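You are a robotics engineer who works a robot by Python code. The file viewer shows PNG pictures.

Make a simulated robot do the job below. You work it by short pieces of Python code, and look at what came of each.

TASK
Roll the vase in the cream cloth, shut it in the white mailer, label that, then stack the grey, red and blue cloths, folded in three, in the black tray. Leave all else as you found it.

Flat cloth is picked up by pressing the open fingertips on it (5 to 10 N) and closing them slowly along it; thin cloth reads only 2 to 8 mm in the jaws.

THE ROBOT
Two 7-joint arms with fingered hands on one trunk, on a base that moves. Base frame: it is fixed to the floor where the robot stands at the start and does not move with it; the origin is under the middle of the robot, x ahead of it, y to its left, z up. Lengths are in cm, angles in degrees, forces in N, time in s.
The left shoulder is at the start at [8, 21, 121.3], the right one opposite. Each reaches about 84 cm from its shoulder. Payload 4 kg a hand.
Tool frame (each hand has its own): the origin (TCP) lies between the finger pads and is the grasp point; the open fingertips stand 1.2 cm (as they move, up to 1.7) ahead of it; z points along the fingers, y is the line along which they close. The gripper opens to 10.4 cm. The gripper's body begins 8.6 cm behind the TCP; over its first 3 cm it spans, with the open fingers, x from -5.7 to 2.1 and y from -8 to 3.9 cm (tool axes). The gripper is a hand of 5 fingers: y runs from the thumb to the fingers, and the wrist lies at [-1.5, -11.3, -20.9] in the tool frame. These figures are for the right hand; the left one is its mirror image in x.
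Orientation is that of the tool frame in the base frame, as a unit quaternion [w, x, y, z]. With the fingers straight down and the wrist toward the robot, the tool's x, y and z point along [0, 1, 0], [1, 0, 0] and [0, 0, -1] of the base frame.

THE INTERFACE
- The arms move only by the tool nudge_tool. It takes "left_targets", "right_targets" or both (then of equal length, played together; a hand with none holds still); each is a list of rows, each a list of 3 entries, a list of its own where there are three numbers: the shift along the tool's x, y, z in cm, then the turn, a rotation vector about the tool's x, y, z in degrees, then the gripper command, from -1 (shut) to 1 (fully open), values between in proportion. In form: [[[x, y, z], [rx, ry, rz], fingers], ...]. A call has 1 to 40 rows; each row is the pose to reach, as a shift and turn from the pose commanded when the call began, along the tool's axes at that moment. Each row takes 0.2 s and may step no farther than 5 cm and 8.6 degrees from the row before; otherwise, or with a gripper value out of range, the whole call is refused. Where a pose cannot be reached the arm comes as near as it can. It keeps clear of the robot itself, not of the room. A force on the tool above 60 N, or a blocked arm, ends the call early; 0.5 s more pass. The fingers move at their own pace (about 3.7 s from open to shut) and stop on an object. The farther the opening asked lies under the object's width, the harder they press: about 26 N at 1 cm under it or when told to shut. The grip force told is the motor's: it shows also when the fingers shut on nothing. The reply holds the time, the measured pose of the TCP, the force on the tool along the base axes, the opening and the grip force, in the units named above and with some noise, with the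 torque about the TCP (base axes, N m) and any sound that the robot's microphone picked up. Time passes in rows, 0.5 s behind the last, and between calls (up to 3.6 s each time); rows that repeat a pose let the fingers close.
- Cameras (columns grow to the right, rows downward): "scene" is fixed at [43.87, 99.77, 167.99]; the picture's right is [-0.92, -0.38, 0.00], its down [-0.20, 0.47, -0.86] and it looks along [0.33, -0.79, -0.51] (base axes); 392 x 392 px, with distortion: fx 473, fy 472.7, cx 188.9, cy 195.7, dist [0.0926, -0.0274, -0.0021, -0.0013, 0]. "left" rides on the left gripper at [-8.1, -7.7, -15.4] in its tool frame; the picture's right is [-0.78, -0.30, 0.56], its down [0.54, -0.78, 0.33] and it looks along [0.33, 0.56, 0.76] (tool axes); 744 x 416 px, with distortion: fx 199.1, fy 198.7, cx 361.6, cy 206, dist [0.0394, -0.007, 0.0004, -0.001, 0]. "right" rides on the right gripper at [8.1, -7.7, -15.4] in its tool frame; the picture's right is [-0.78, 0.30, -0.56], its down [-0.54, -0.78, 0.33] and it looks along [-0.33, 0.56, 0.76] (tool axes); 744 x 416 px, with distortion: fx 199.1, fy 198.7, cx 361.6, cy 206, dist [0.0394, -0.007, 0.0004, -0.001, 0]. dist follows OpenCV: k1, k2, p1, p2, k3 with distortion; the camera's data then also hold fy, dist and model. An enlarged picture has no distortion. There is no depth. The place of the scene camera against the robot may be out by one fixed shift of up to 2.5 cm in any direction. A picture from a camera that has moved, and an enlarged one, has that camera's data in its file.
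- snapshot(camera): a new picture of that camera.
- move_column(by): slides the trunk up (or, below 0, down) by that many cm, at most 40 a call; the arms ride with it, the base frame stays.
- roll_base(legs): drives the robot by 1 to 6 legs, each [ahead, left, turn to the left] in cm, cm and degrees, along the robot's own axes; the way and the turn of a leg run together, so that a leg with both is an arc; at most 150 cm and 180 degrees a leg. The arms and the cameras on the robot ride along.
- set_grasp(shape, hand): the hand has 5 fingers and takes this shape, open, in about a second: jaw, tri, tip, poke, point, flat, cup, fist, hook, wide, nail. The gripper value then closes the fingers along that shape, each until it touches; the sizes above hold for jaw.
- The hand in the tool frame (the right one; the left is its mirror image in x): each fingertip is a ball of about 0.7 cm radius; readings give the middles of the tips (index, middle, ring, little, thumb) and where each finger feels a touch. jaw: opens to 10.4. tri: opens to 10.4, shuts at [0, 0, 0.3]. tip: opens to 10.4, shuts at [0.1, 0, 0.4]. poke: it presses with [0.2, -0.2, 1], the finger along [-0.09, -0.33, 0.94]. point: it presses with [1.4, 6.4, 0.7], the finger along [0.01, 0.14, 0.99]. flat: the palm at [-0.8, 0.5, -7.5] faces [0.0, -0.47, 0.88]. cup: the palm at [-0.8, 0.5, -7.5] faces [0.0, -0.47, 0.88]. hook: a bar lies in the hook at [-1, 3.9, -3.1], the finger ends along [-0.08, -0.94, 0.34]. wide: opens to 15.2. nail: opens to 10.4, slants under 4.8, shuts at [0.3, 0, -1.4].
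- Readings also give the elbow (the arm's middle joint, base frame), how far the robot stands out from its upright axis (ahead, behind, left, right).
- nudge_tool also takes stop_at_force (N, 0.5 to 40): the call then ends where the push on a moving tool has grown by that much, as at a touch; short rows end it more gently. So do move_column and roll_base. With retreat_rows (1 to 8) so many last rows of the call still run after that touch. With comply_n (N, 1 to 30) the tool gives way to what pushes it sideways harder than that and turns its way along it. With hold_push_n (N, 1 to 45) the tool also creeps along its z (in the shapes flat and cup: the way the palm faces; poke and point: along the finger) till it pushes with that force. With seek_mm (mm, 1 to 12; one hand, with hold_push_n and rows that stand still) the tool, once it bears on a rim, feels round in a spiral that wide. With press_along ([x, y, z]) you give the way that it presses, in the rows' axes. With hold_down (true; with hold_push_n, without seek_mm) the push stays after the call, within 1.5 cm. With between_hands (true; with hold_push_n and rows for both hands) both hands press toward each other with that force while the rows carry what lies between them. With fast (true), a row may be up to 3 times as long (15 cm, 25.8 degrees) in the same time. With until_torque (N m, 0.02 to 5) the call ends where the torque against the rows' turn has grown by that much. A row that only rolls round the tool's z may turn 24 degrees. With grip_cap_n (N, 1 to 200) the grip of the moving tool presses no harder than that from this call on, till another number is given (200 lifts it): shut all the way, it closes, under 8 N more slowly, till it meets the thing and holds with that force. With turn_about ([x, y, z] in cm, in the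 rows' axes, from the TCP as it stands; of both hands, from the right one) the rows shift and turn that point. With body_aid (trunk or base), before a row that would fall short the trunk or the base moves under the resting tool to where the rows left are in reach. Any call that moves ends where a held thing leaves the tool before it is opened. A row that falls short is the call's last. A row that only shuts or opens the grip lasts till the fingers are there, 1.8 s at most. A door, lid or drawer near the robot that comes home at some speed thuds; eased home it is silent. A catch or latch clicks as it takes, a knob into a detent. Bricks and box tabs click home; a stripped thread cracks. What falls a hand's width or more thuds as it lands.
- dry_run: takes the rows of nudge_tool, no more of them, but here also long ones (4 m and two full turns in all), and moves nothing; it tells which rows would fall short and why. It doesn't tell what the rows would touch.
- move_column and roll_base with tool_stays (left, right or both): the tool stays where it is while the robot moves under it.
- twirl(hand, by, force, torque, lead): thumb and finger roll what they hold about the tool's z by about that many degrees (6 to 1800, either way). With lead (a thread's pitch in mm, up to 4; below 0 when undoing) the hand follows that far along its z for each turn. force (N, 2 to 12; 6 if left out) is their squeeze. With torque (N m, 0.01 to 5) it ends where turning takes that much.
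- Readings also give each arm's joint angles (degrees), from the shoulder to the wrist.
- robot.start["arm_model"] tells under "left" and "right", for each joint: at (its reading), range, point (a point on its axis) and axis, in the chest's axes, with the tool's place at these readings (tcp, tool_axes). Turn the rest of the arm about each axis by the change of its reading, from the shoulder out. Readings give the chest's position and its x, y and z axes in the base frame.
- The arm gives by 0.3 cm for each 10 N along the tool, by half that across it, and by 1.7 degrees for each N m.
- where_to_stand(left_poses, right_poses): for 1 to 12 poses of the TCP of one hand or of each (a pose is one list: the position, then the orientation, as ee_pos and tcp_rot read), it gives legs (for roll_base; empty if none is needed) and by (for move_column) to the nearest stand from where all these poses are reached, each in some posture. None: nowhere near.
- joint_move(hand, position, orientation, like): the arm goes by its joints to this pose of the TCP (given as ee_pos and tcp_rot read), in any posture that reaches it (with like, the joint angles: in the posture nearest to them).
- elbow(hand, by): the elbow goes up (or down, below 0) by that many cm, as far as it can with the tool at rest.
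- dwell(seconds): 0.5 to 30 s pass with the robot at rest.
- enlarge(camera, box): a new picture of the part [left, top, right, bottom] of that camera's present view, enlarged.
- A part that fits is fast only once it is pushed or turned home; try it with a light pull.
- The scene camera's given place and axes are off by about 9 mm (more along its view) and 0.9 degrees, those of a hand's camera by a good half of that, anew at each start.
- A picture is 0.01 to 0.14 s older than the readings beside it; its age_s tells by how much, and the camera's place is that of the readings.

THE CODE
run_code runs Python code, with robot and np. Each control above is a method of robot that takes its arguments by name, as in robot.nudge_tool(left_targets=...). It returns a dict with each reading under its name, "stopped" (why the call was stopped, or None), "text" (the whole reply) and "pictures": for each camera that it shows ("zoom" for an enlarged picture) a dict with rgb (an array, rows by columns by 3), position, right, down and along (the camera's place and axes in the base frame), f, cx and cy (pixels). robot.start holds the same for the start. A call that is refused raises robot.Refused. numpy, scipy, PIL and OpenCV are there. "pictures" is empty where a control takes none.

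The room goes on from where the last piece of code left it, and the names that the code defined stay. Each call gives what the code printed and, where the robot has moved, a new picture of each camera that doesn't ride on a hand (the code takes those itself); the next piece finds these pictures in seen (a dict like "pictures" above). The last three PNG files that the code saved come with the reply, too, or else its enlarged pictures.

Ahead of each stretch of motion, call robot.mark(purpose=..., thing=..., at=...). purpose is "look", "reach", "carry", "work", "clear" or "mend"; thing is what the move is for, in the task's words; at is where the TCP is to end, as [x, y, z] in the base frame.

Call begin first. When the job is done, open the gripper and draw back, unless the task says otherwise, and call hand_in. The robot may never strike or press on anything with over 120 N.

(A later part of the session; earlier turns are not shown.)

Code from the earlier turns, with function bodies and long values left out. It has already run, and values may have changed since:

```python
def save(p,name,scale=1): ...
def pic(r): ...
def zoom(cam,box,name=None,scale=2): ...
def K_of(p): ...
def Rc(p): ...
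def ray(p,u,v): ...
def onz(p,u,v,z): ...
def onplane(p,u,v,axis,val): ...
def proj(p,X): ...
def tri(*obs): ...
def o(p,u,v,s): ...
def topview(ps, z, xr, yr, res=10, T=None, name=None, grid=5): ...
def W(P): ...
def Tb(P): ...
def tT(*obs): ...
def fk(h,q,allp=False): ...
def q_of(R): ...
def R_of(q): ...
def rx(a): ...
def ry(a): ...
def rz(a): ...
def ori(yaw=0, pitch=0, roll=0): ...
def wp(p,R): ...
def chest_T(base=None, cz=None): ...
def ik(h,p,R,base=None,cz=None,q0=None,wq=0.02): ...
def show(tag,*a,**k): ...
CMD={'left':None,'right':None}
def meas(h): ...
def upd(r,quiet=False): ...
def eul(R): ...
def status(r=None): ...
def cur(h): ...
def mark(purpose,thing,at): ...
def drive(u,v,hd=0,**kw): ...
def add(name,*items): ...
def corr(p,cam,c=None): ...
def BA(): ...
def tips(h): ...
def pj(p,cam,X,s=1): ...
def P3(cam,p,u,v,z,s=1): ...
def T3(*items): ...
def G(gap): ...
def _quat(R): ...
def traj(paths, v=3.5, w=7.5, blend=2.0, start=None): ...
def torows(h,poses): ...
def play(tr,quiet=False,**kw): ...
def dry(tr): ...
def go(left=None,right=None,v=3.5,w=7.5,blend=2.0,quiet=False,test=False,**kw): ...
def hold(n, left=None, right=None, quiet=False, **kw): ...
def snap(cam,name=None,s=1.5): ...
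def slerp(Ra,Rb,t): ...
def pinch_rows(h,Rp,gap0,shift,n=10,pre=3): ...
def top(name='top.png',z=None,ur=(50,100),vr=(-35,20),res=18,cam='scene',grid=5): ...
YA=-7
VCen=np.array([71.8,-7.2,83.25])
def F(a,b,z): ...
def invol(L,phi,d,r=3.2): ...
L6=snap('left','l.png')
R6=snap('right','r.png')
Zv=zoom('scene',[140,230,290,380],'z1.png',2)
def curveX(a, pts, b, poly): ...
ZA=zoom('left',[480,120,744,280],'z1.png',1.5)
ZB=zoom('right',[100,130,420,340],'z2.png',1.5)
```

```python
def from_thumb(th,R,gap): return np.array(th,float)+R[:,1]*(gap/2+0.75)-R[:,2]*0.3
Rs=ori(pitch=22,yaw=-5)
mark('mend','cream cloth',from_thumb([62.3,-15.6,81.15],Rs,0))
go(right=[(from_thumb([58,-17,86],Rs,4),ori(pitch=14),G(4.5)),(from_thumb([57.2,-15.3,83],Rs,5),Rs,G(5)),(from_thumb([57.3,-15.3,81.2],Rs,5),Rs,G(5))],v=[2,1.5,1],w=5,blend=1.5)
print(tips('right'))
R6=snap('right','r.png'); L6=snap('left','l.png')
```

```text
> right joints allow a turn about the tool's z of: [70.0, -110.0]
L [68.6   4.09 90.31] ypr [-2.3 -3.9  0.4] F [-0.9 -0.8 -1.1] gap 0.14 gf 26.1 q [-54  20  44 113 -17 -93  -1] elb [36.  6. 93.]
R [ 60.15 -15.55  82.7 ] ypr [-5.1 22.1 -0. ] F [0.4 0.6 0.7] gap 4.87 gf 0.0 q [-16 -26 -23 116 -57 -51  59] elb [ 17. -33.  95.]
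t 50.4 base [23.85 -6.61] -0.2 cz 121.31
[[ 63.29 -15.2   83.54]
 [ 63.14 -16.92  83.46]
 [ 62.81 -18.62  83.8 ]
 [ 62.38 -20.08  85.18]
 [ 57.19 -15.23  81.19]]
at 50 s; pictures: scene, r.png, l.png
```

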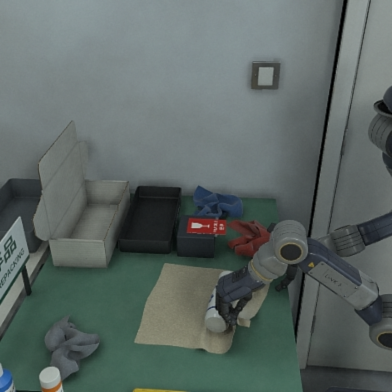

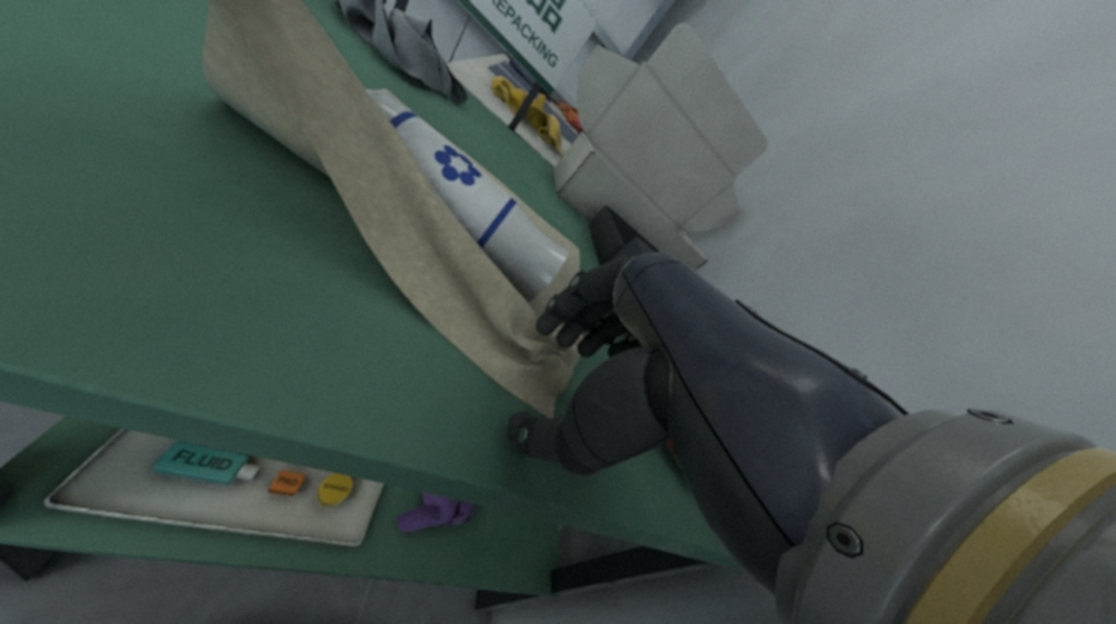

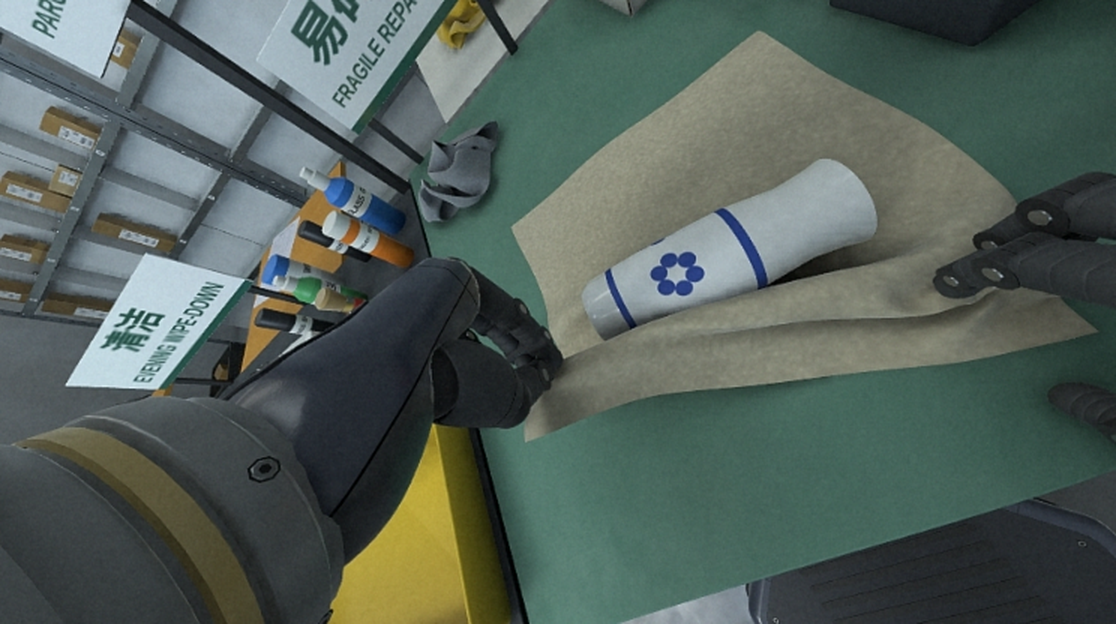

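```python
rows=[]
for th,gap in [(58.2,4.6),(59.1,4.2),(60.0,3.8),(60.8,3.4),(61.3,2.9),(61.6,2.4),(61.8,1.8),(62.0,1.2),(62.1,0.6),(62.2,0),(62.2,0),(62.2,0)]:
    rows.append((from_thumb([th,-15.3-(th-57.3)*0.06,81.1],Rs,gap),Rs,G(gap)))
play({'right':rows})
print(tips('right'))
R6=snap('right','r.png'); L6=snap('left','l.png')
```

```text
> right joints allow a turn about the tool's z of: [70.0, -140.0]
L [68.61  4.09 90.3 ] ypr [-2.3 -3.9  0.4] F [-1.  -0.8 -1.1] gap 0.14 gf 26.3 q [-54  20  44 113 -17 -93  -1] elb [36.  6. 93.]
R [ 62.74 -15.64  81.67] ypr [-5.1 21.9 -0. ] F [1.3 0.6 0. ] gap 0.0 gf 12.3 q [-15 -22 -21 112 -53 -49  56] elb [ 19. -32.  94.]
t 53.2 base [23.85 -6.61] -0.2 cz 121.31
[[ 63.59 -15.1   81.41]
 [ 63.09 -16.77  81.38]
 [ 62.55 -18.41  81.59]
 [ 62.29 -19.91  82.94]
 [ 62.44 -15.66  81.18]]
at 54 s; pictures: scene, r.png, l.png
```

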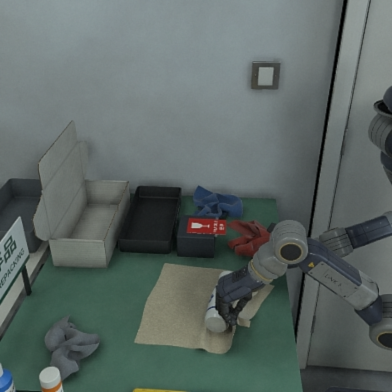

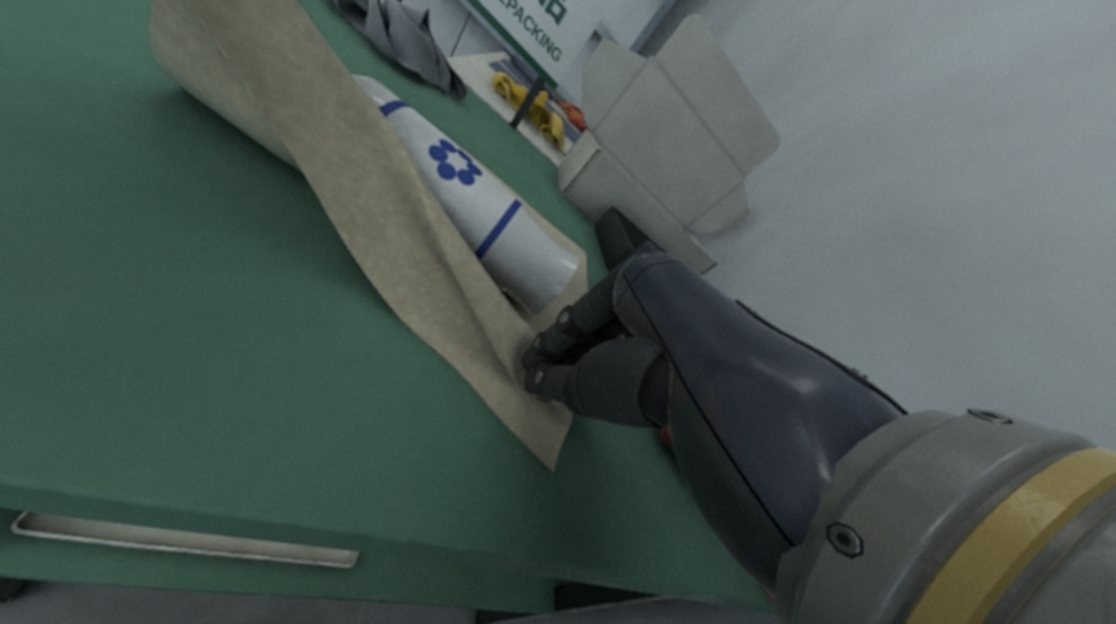

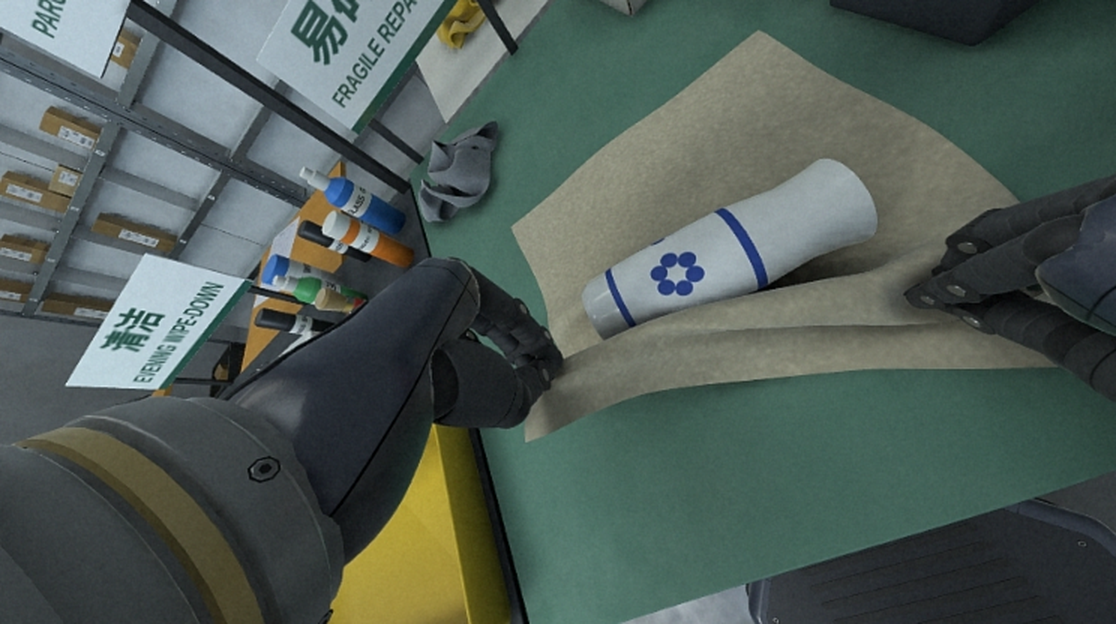

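```python
Rs2=ori(pitch=30,yaw=22)
go(right=[([62,-16,85],Rs,G(1)),([58.5,-14.5,87],Rs2,G(6.5))],v=1.5,w=6,blend=1.5)
R6=snap('right','r.png'); L6=snap('left','l.png')
```

```text
> right joints allow a turn about the tool's z of: [40.0, -50.0]
L [68.62  4.07 90.3 ] ypr [-2.3 -3.9  0.4] F [-0.9 -0.8 -1.3] gap 0.14 gf 26.1 q [-54  20  44 113 -17 -93  -1] elb [36.  6. 93.]
R [ 58.39 -14.43  86.94] ypr [21.7 29.9 -0.1] F [ 1.4 -1.   0.5] gap 6.47 gf 0.0 q [-36 -39   3 126 -27 -22  31] elb [ 15. -40.  99.]
t 56.8 base [23.85 -6.61] -0.2 cz 121.31
at 57 s; pictures: scene, r.png, l.png
```

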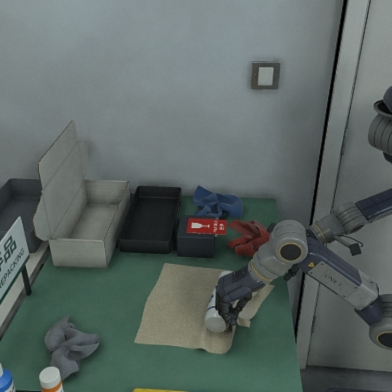

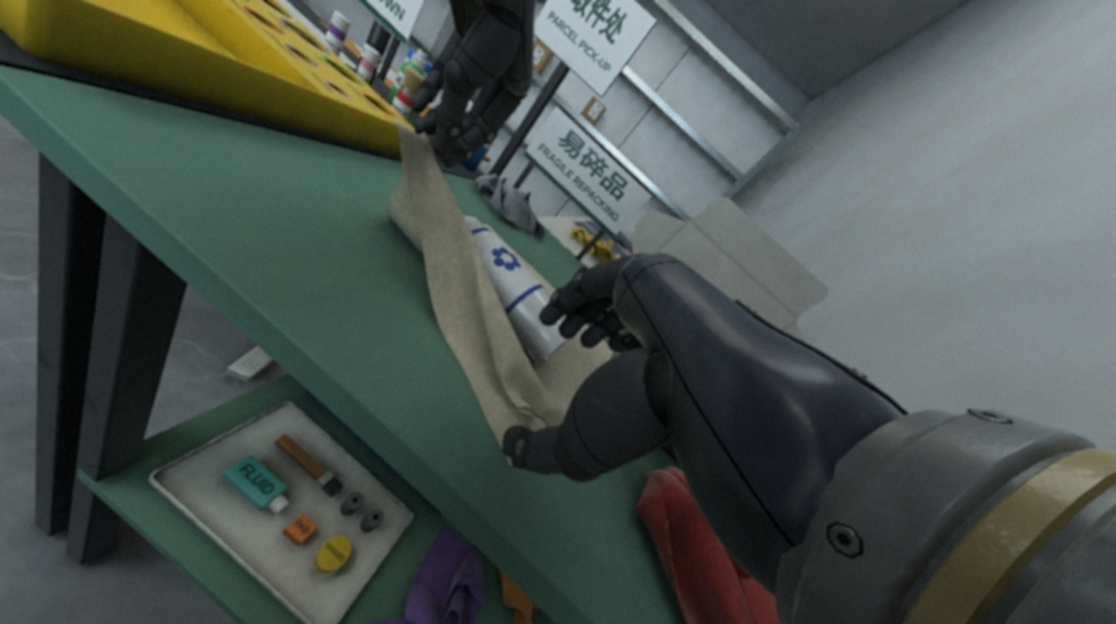

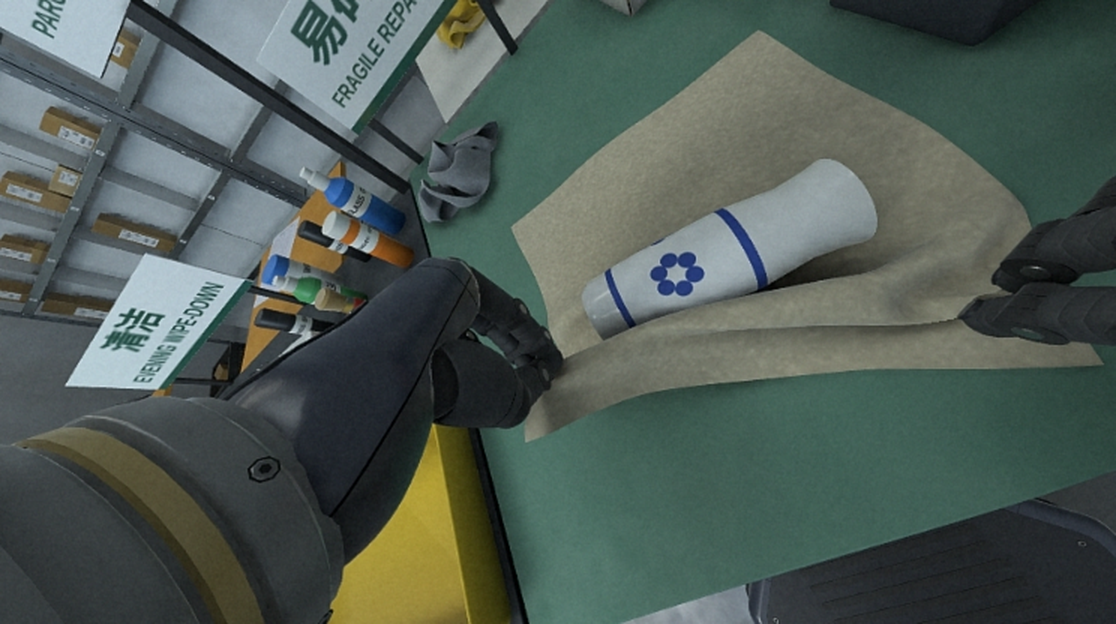

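```python
ZA=zoom('left',[420,150,744,290],'z1.png',1.5); ZB=zoom('right',[230,70,430,330],'z2.png',1.5)
print('edge')
_=curveX(('left',L6,1.5),[(1103,364),(1000,368),(900,369),(850,372),(800,377),(750,381),(700,386),(650,394)],('right',R6,1.5),[(512,466),(497,438),(483,408),(466,374),(450,345),(437,320),(429,292),(424,258),(414,218),(406,180),(401,150),(399,124)])
```

```text
edge
(1103, 364) (array([ 58.  , -17.69,  80.01]), 0.11)
(1000, 368) (array([ 59.34, -15.24,  79.75]), 0.0)
(900, 369) (array([ 61.03, -12.26,  79.65]), 0.02)
(850, 372) (array([ 61.89, -10.31,  79.75]), 0.01)
(800, 377) (array([62.76, -8.01, 79.93]), 0.01)
(750, 381) (array([63.82, -5.49, 80.19]), 0.0)
(700, 386) (array([64.84, -2.65, 81.56]), 0.02)
(650, 394) (array([65.62,  0.34, 83.68]), 0.0)
at 57 s; pictures: z1.png, z2.png
```

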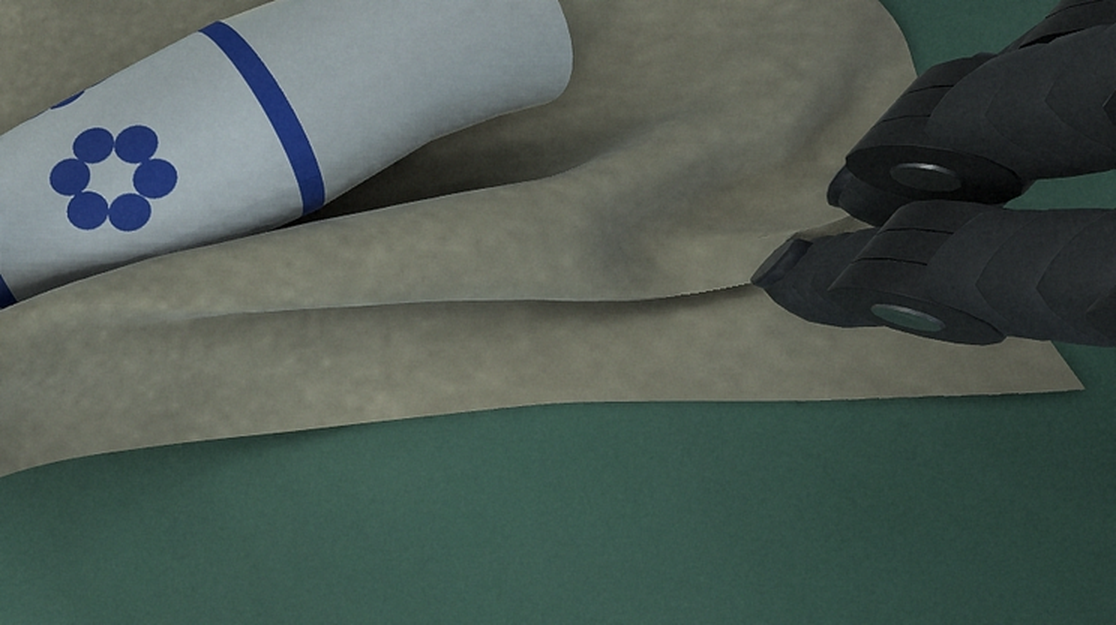

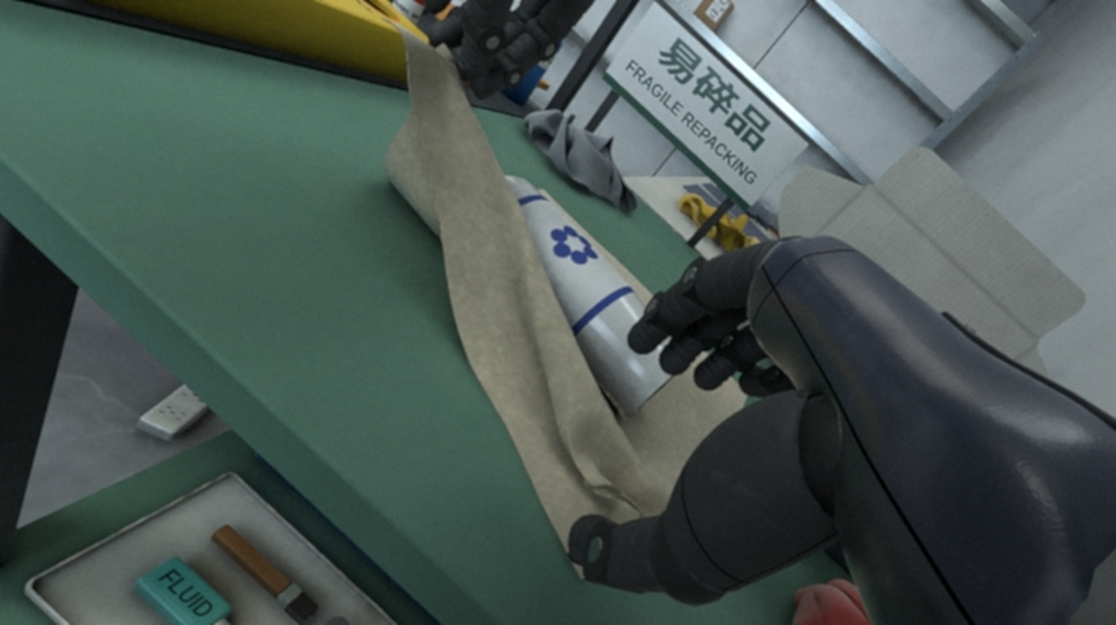

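```python
Rh=ori(yaw=64,pitch=0.0); Pc=np.array([61.75,-13.4,81.7])
mark('mend','cream cloth',Pc)
go(left=[([68.4,3.6,89.8],None,None),([68.2,3.1,89.3],None,None)],right=[(Pc+[-0.8,-0.3,3.5],Rh,G(5)),(Pc,Rh,G(5))],v=[2,1.2],blend=1.5)
print(tips('right'))
R6=snap('right','r.png'); L6=snap('left','l.png')
```

```text
> left joints allow a turn about the tool's z of: [70.0, -190.0]
  > right joints allow a turn about the tool's z of: [160.0, -40.0]
L [68.16  3.15 89.28] ypr [-2.3 -3.9  0.4] F [0.  0.1 1. ] gap 0.14 gf 26.5 q [-56  17  44 113 -17 -92   3] elb [35.  7. 92.]
R [ 61.68 -13.3   81.66] ypr [63.8 -0.2 -0. ] F [0.6 0.3 0. ] gap 5.01 gf 0.0 q [-67   3  60 107  28 -87 -54] elb [ 30. -27.  91.]
t 61.1 base [23.85 -6.61] -0.2 cz 121.28
[[ 62.62 -10.14  81.3 ]
 [ 64.12 -10.93  81.27]
 [ 65.67 -11.58  81.68]
 [ 67.01 -12.09  82.94]
 [ 60.2  -16.29  81.4 ]]
at 61 s; pictures: scene, r.png, l.png
```

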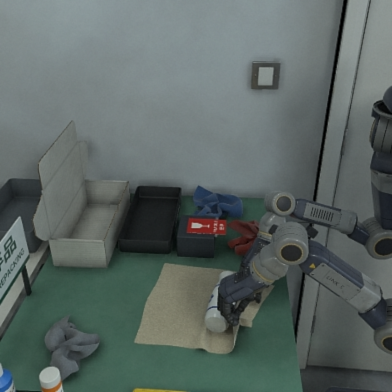

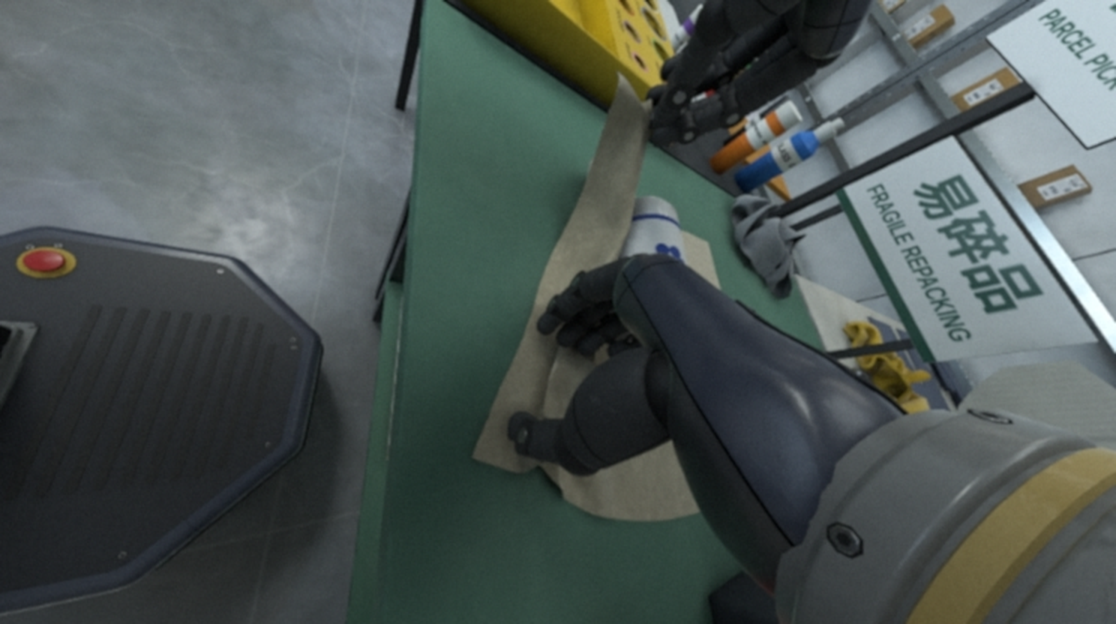

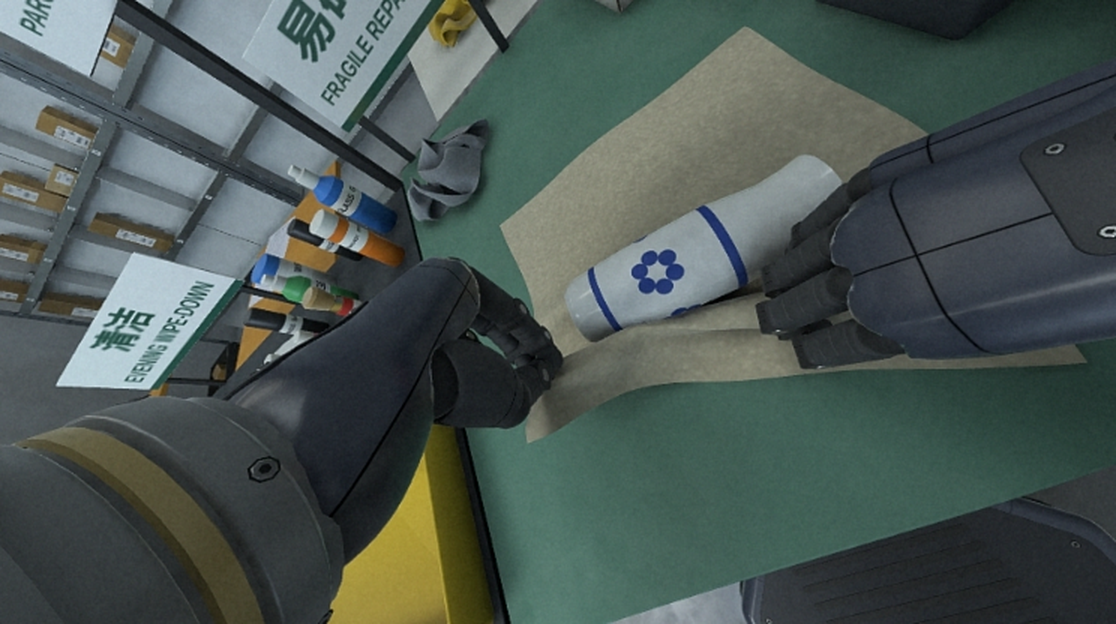

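```python
print('column plate front',P3('right',R6,38,325,24.5,1.5),P3('right',R6,0,410,24.5,1.5),'nose',P3('right',R6,322,350,20,1.5))
r=play({'right':pinch_rows('right',Rh,5,Rh[:,1]*0.8,n=16,pre=5)},hold_push_n=9)
print(tips('right'))
R6=snap('right','r.png'); L6=snap('left','l.png')
```

```text
column plate front [17.79  2.13 24.5 ] [18.13 -9.05 24.5 ] nose [48.84  1.32 20.  ]
  > right joints allow a turn about the tool's z of: [150.0, -50.0]
L [68.18  3.17 89.3 ] ypr [-2.3 -3.9  0.4] F [ 0.3 -0.9  0. ] gap 0.14 gf 26.0 q [-56  18  44 113 -17 -92   3] elb [35.  7. 92.]
R [ 62.16 -12.44  81.06] ypr [63.7  0.4 -0.1] F [ 2.5 -0.3  9.4] gap 0.48 gf 26.0 q [-67   4  59 105  28 -85 -54] elb [ 30. -27.  91.]
t 67.0 base [23.85 -6.61] -0.2 cz 121.28
[[ 61.47 -11.65  80.92]
 [ 63.55 -12.22  80.87]
 [ 64.97 -13.2   81.01]
 [ 66.27 -13.81  82.25]
 [ 62.32 -12.13  81.29]]
at 68 s; pictures: scene, r.png, l.png
```

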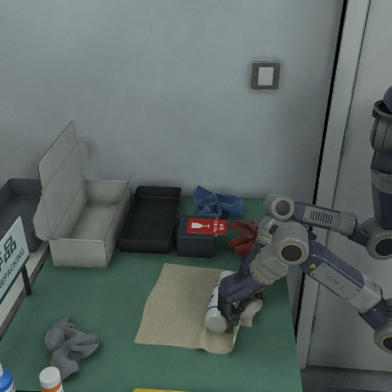

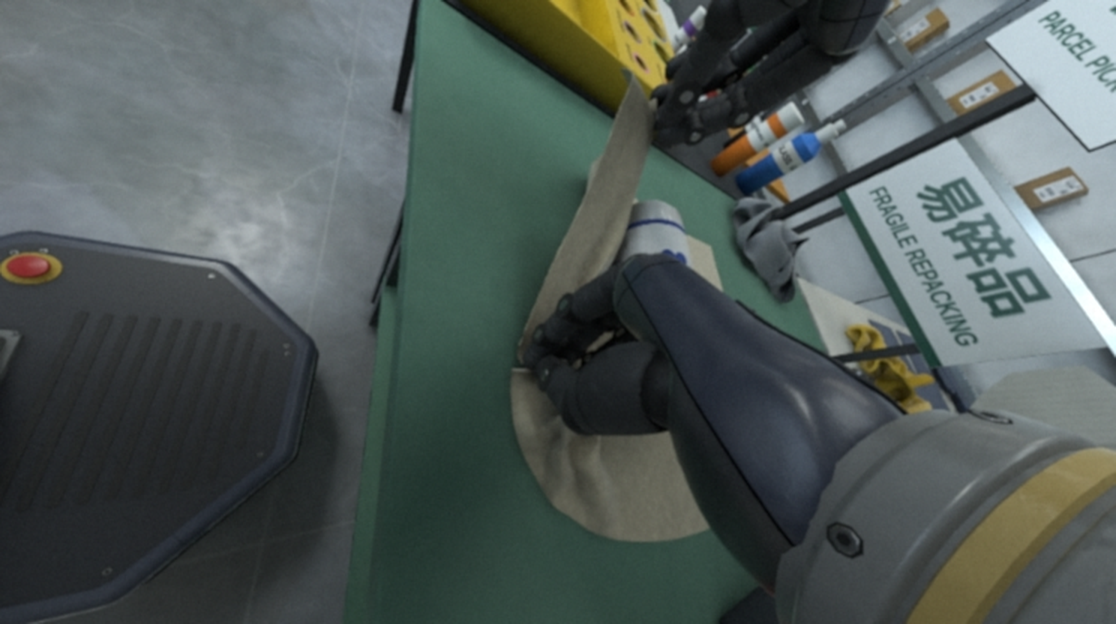

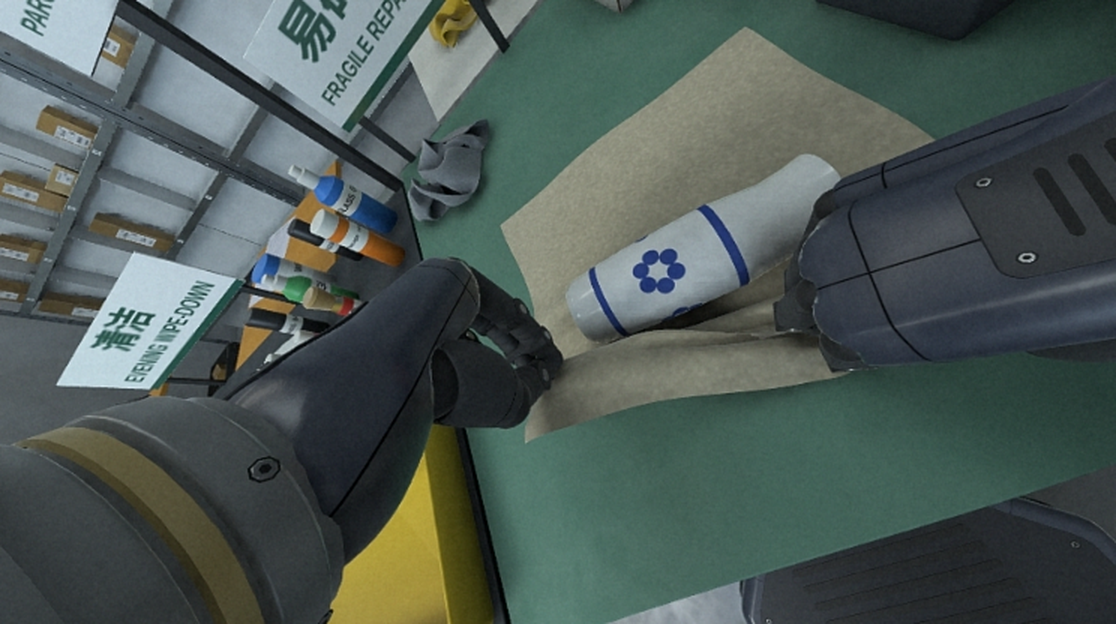

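```python
mark('work','cream cloth',[66,-14,88.5])
go(right=[([62.5,-12.8,84.5],Rh,None),([63.8,-13.4,87.3],Rh,None),([66,-14,88.8],Rh,None)],left=[(None,None,None),([68.8,3.3,90.3],None,None),([70,3.4,91],None,None)],v=1.0,blend=1.5)
R6=snap('right','r.png'); L6=snap('left','l.png')
```

```text
> left joints allow a turn about the tool's z of: [220.0, -180.0]
  > right joints allow a turn about the tool's z of: [250.0, -20.0]
L [69.94  3.41 91.01] ypr [-2.3 -3.9  0.4] F [-0.1  0.4 -0.2] gap 0.14 gf 25.8 q [-53  24  43 111 -19 -94  -2] elb [37.  5. 93.]
R [ 65.96 -14.02  88.35] ypr [64.2 -0.2 -0. ] F [ 0.1 -1.1 -1.4] gap 0.11 gf 26.0 q [ -52   25   56  106   14 -106  -64] elb [ 38. -18.  94.]
t 70.8 base [23.85 -6.61] -0.2 cz 121.3
at 71 s; pictures: scene, r.png, l.png
```

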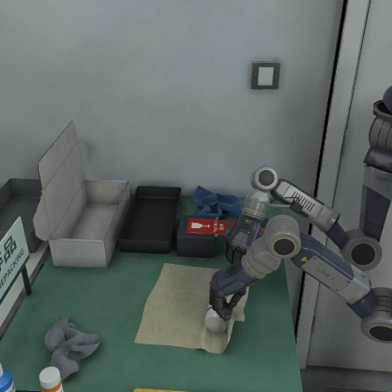

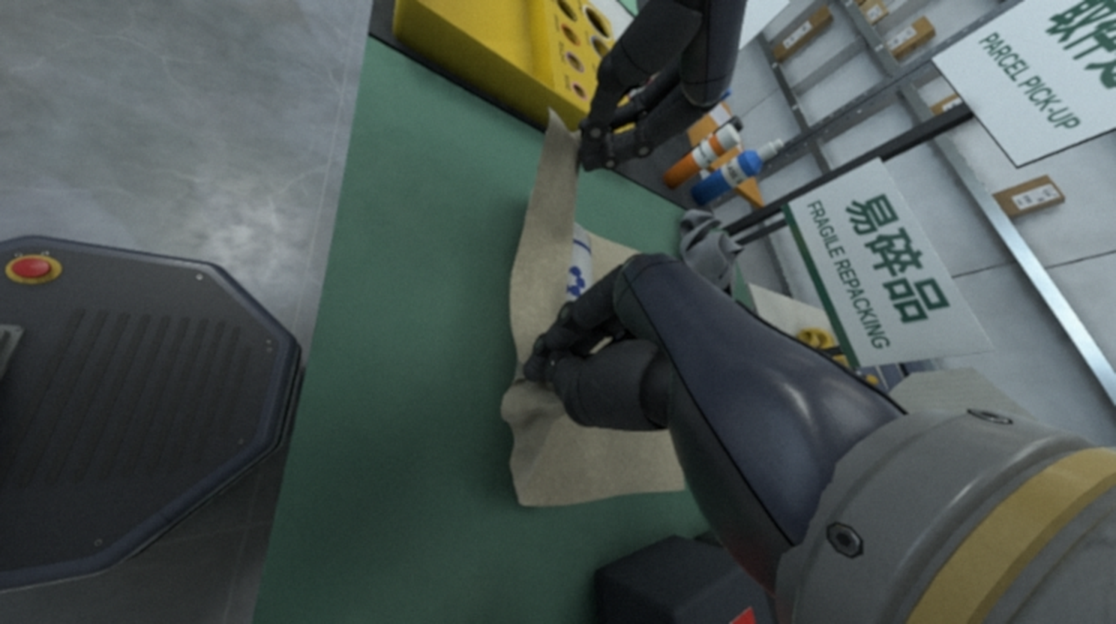

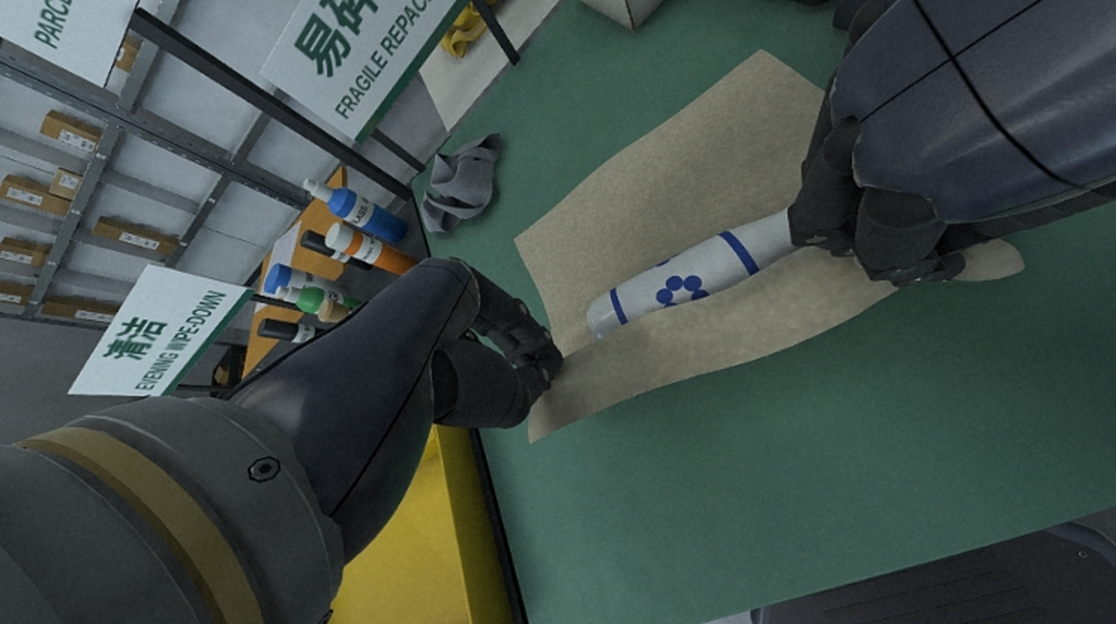

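```python
pl,Rl=cur('left'); pr,Rr=meas('right'); CMD['right']=None
bl=(rz(-YA)@(pl-VCen))[1]; br=(rz(-YA)@(pr-VCen))[1]; print(bl,br,rz(-YA)@(pl-VCen),rz(-YA)@(pr-VCen))
pa={'left':[],'right':[]}
for (a,z),(a2,z2),f in zip([(0.5,90.8),(3.8,89.0),(5.8,86.6),(6.2,84.6)],[(-1,89.6),(3,88.9),(5.8,86.9),(6.6,85.0)],[.3,.6,.85,1]):
    pa['left'].append((F(a,bl+0.2,z),ori(yaw=-2-5*f,pitch=-4-6*f),None))
    pa['right'].append((F(a2,br-0.6*f,z2),ori(yaw=64-14*f),None))
print([round(float(np.linalg.norm(a[0]-b[0])),1) for a,b in zip(pa['left'],pa['right'])])
mark('work','cream cloth',pa['left'][-1][0])
go(left=pa['left'],right=pa['right'],v=1.2,blend=2,test=True)
go(left=pa['left'],right=pa['right'],v=1.2,blend=2)
L6=snap('left','l.png'); R6=snap('right','r.png'); Zv=zoom('scene',[140,230,290,380],'z1.png',2)
```

```text
10.301624389268747 -7.483708332841861 [-3.08 10.3   7.75] [-4.97 -7.48  5.1 ]
[18.3, 18.4, 18.5, 18.6]
14 rows: every row is in reach
left fingertips at the last pose, as now bent (base frame): [[75.5, 25.8, 84.1], [75.0, 27.4, 84.2], [74.6, 29.0, 84.5], [74.7, 30.6, 85.6], [75.0, 26.4, 84.6]]
right fingertips at the last pose, as now bent (base frame): [[78.1, 7.9, 85.0], [79.9, 7.9, 84.8], [81.3, 7.1, 85.0], [82.8, 6.7, 86.2], [79.2, 9.0, 85.6]]
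  > left joints allow a turn about the tool's z of: [110.0, -110.0]
  > right joints allow a turn about the tool's z of: [200.0, -110.0]
L [79.25  2.47 84.54] ypr [ -6.8 -10.2  -0.1] F [ 0.2 -1.4 -0.4] gap 0.14 gf 25.6 q [-40  37  42  80 -20 -81 -10] elb [44.  2. 96.]
R [ 77.34 -16.04  84.99] ypr [50.2 -0.2 -0.3] F [-0.1  0.3  0.4] gap 0.11 gf 25.7 q [-38  37  53  83   4 -89 -63] elb [ 44. -16.  97.]
t 74.0 base [23.85 -6.61] -0.2 cz 121.36
at 74 s; pictures: scene, l.png, r.png, z1.png
```

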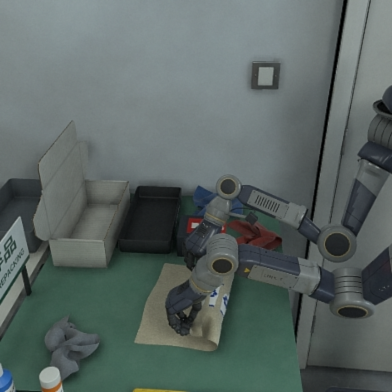

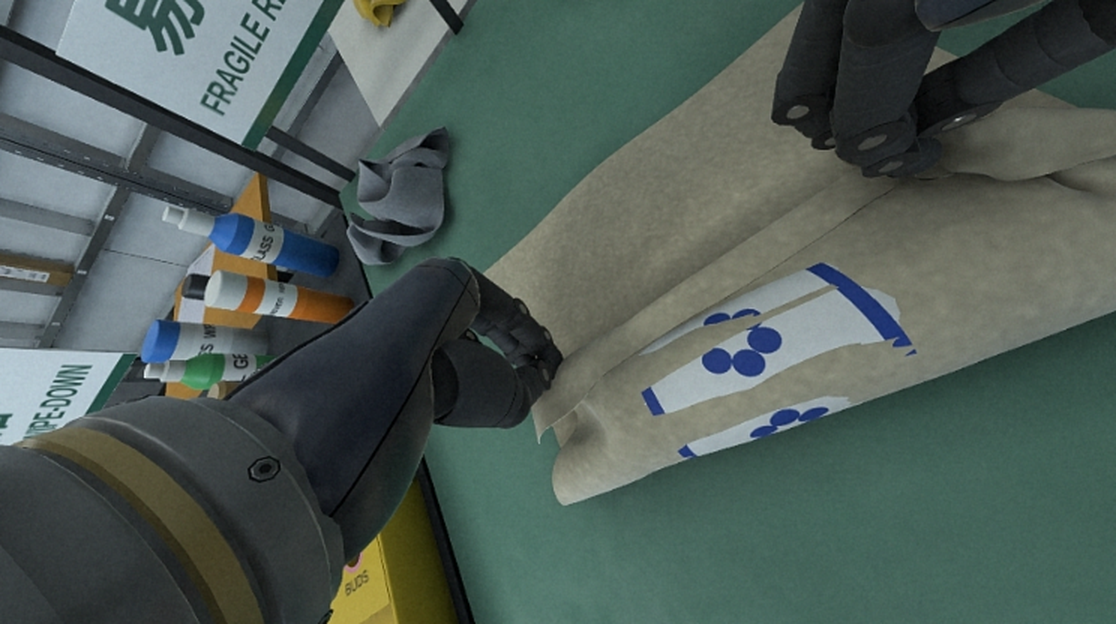

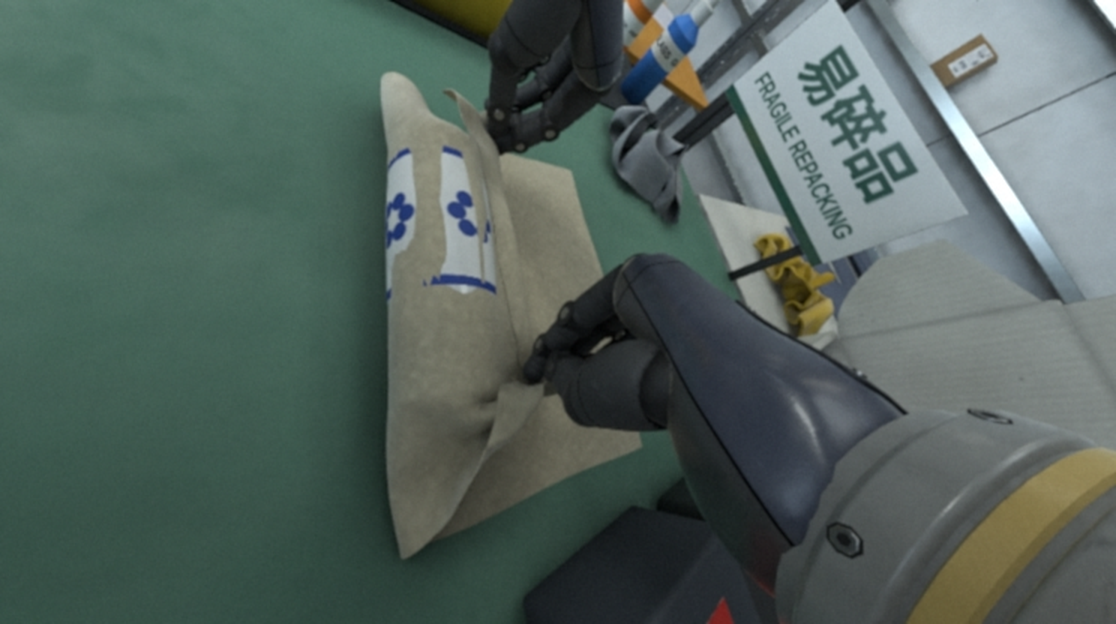

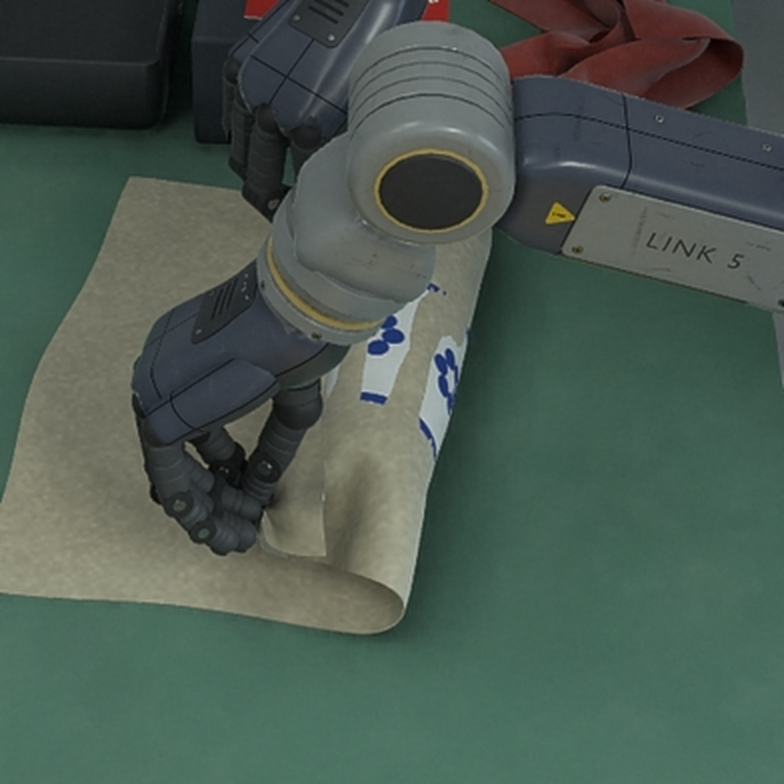

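```python
print(T3(('left',L6,742,345,1.5),('right',R6,470,210,1.5)))
print(T3(('left',L6,655,402,1.5),('right',R6,452,151,1.5),('scene',Zv,374,398,2)))
print(T3(('left',L6,870,310,1.5),('right',R6,466,283,1.5)))
print(T3(('left',L6,686,451,1.5),('right',R6,400,155,1.5),('scene',Zv,427,432,2)))
print(T3(('left',L6,540,443,1.5),('right',R6,446,90,1.5),('scene',Zv,326,556,2)))
```

```text
(array([74.22, -6.58, 86.75]), [0.21, 0.21])
(array([74.25, -2.24, 86.21]), [0.19, 0.18, 0.03])
(array([ 73.13, -10.6 ,  86.09]), [0.03, 0.03])
(array([71.79, -1.82, 84.62]), [0.22, 0.19, 0.04])
(array([76.03,  5.45, 84.07]), [0.13, 0.12, 0.12])
at 74 s; pictures: none, as the robot has not moved
```

```python
pl,Rl=cur('left'); pr,Rr=cur('right')
go(left=[([79.9,2.6,82.4],None,None)],right=[([77.4,-16.2,82.4],None,None)],v=0.8,blend=1.5,quiet=True)
mark('clear','cream cloth',[80,6,92])
hold(2,left=[G(1.5),G(2.5)],right=[G(1.5),G(2.5)],quiet=True)
go(left=[([81,4.2,85],None,None),([79,7,92],ori(),G(3))],right=[([78.5,-16.4,85.5],None,None),([74,-19,93],ori(yaw=25),G(3))],v=[1.2,2.5],blend=1.5)
L6=snap('left','l.png'); R6=snap('right','r.png'); Zv=zoom('scene',[140,230,290,380],'z1.png',2)
```

```text
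STOPPED: stopped in row 3 (right hand): the held thing left the tool; the commanded pose is now the measured one
  > left joints allow a turn about the tool's z of: [100.0, -100.0]
  > right joints allow a turn about the tool's z of: [190.0, -100.0]
  > stopped in row 3 (right hand): the held thing left the tool; the commanded pose is now the measured one
L [80.5   3.46 83.85] ypr [ -6.7 -10.   -0.1] F [ 0.5 -2.8 -1.2] gap 2.49 gf 0.1 q [-37  38  42  77 -20 -79 -12] elb [45.  2. 97.]
R [ 78.   -16.37  84.14] ypr [50.2 -0.2 -0.3] F [-0.3 -0.1 -1.2] gap 1.74 gf 0.1 q [-37  37  52  81   4 -87 -64] elb [ 44. -17.  97.]
t 79.5 base [23.85 -6.61] -0.2 cz 121.36
at 80 s; pictures: scene, l.png, r.png, z1.png
```

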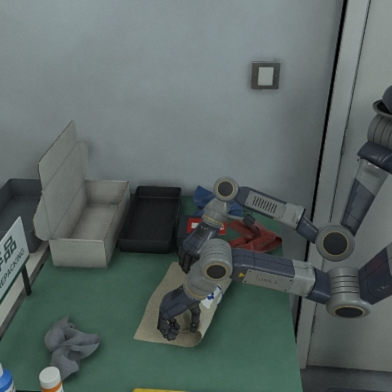

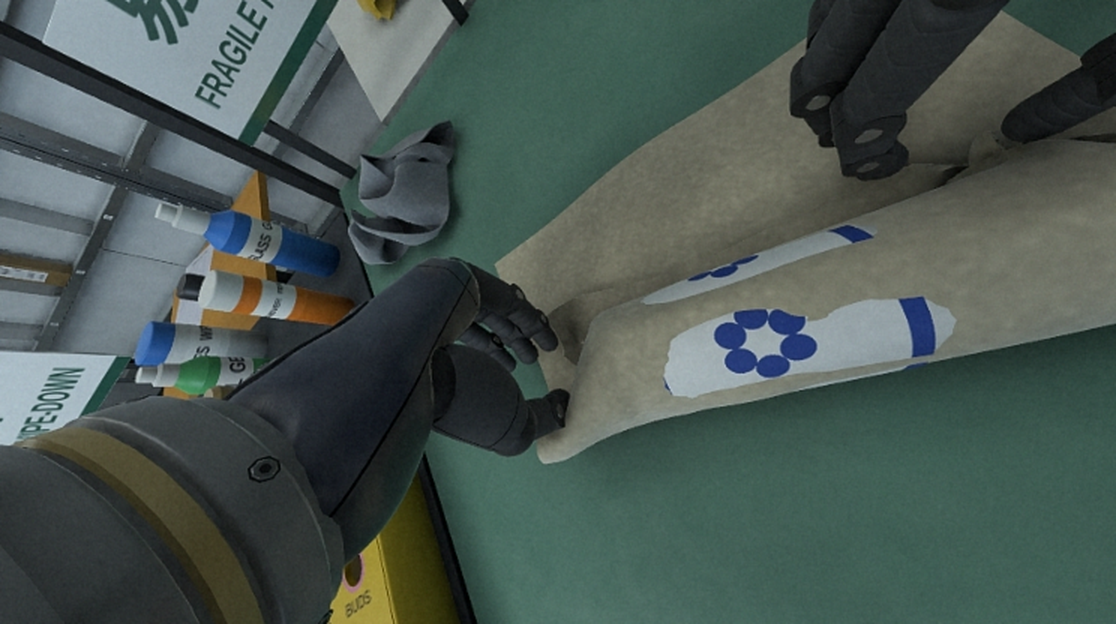

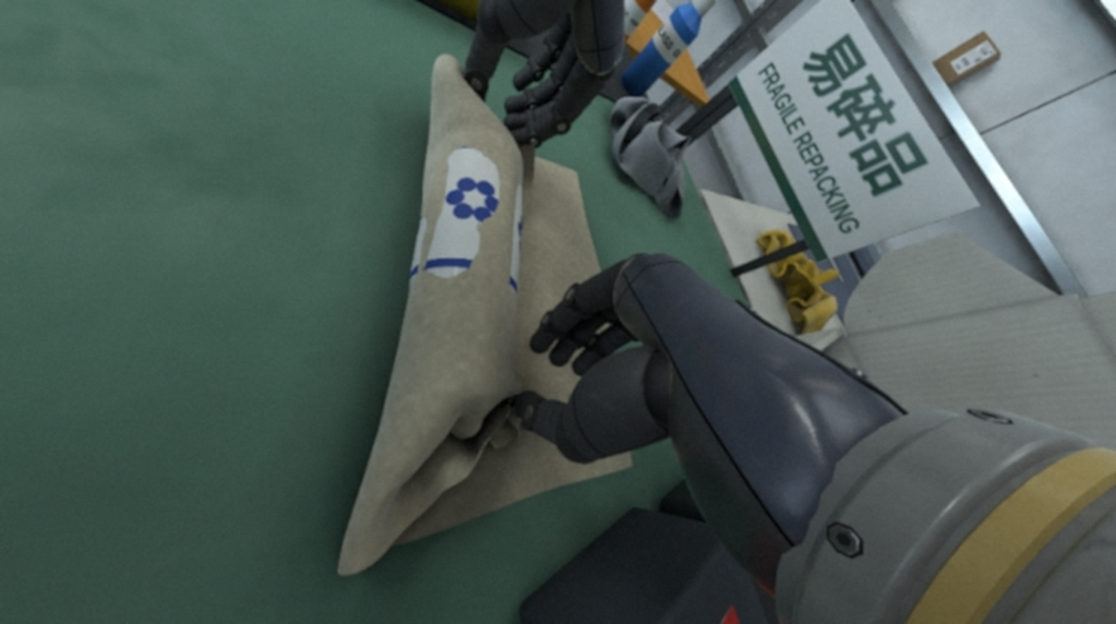

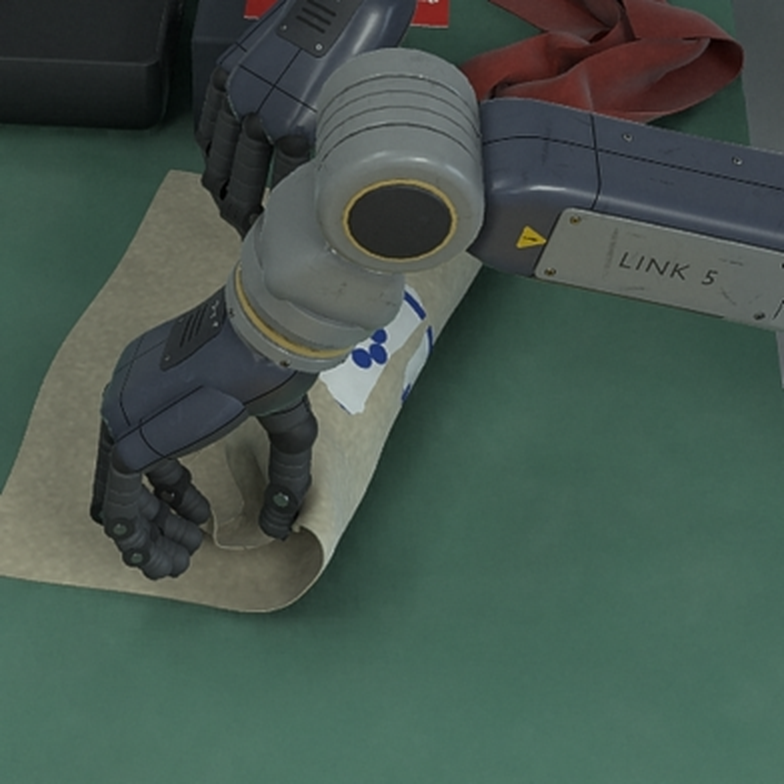

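```python
go(left=[([81,4.8,87],None,G(3)),([74,11,93],ori(),G(3))],right=[([78.5,-16.4,87.5],None,G(3)),([72,-21,94],ori(yaw=20),G(3))],v=[1.5,2.5],blend=1.5)
L6=snap('left','l.png'); R6=snap('right','r.png'); top()
```

```text
> left joints allow a turn about the tool's z of: [60.0, -190.0]
  > right joints allow a turn about the tool's z of: [210.0, -40.0]
L [73.97 11.03 92.98] ypr [-0. -0.  0.] F [ 1.3 -1.5 -0.6] gap 2.86 gf 0.1 q [-39  28  45 109 -14 -92 -14] elb [41.  5. 94.]
R [ 72.01 -21.    94.05] ypr [19.9  0.1 -0.1] F [ 1.2  0.1 -1. ] gap 3.02 gf 0.1 q [-47  34  55 111  -9 -98 -35] elb [ 41. -15.  96.]
t 81.9 base [23.85 -6.61] -0.2 cz 121.35
at 82 s; pictures: scene, l.png, r.png, top.png
```

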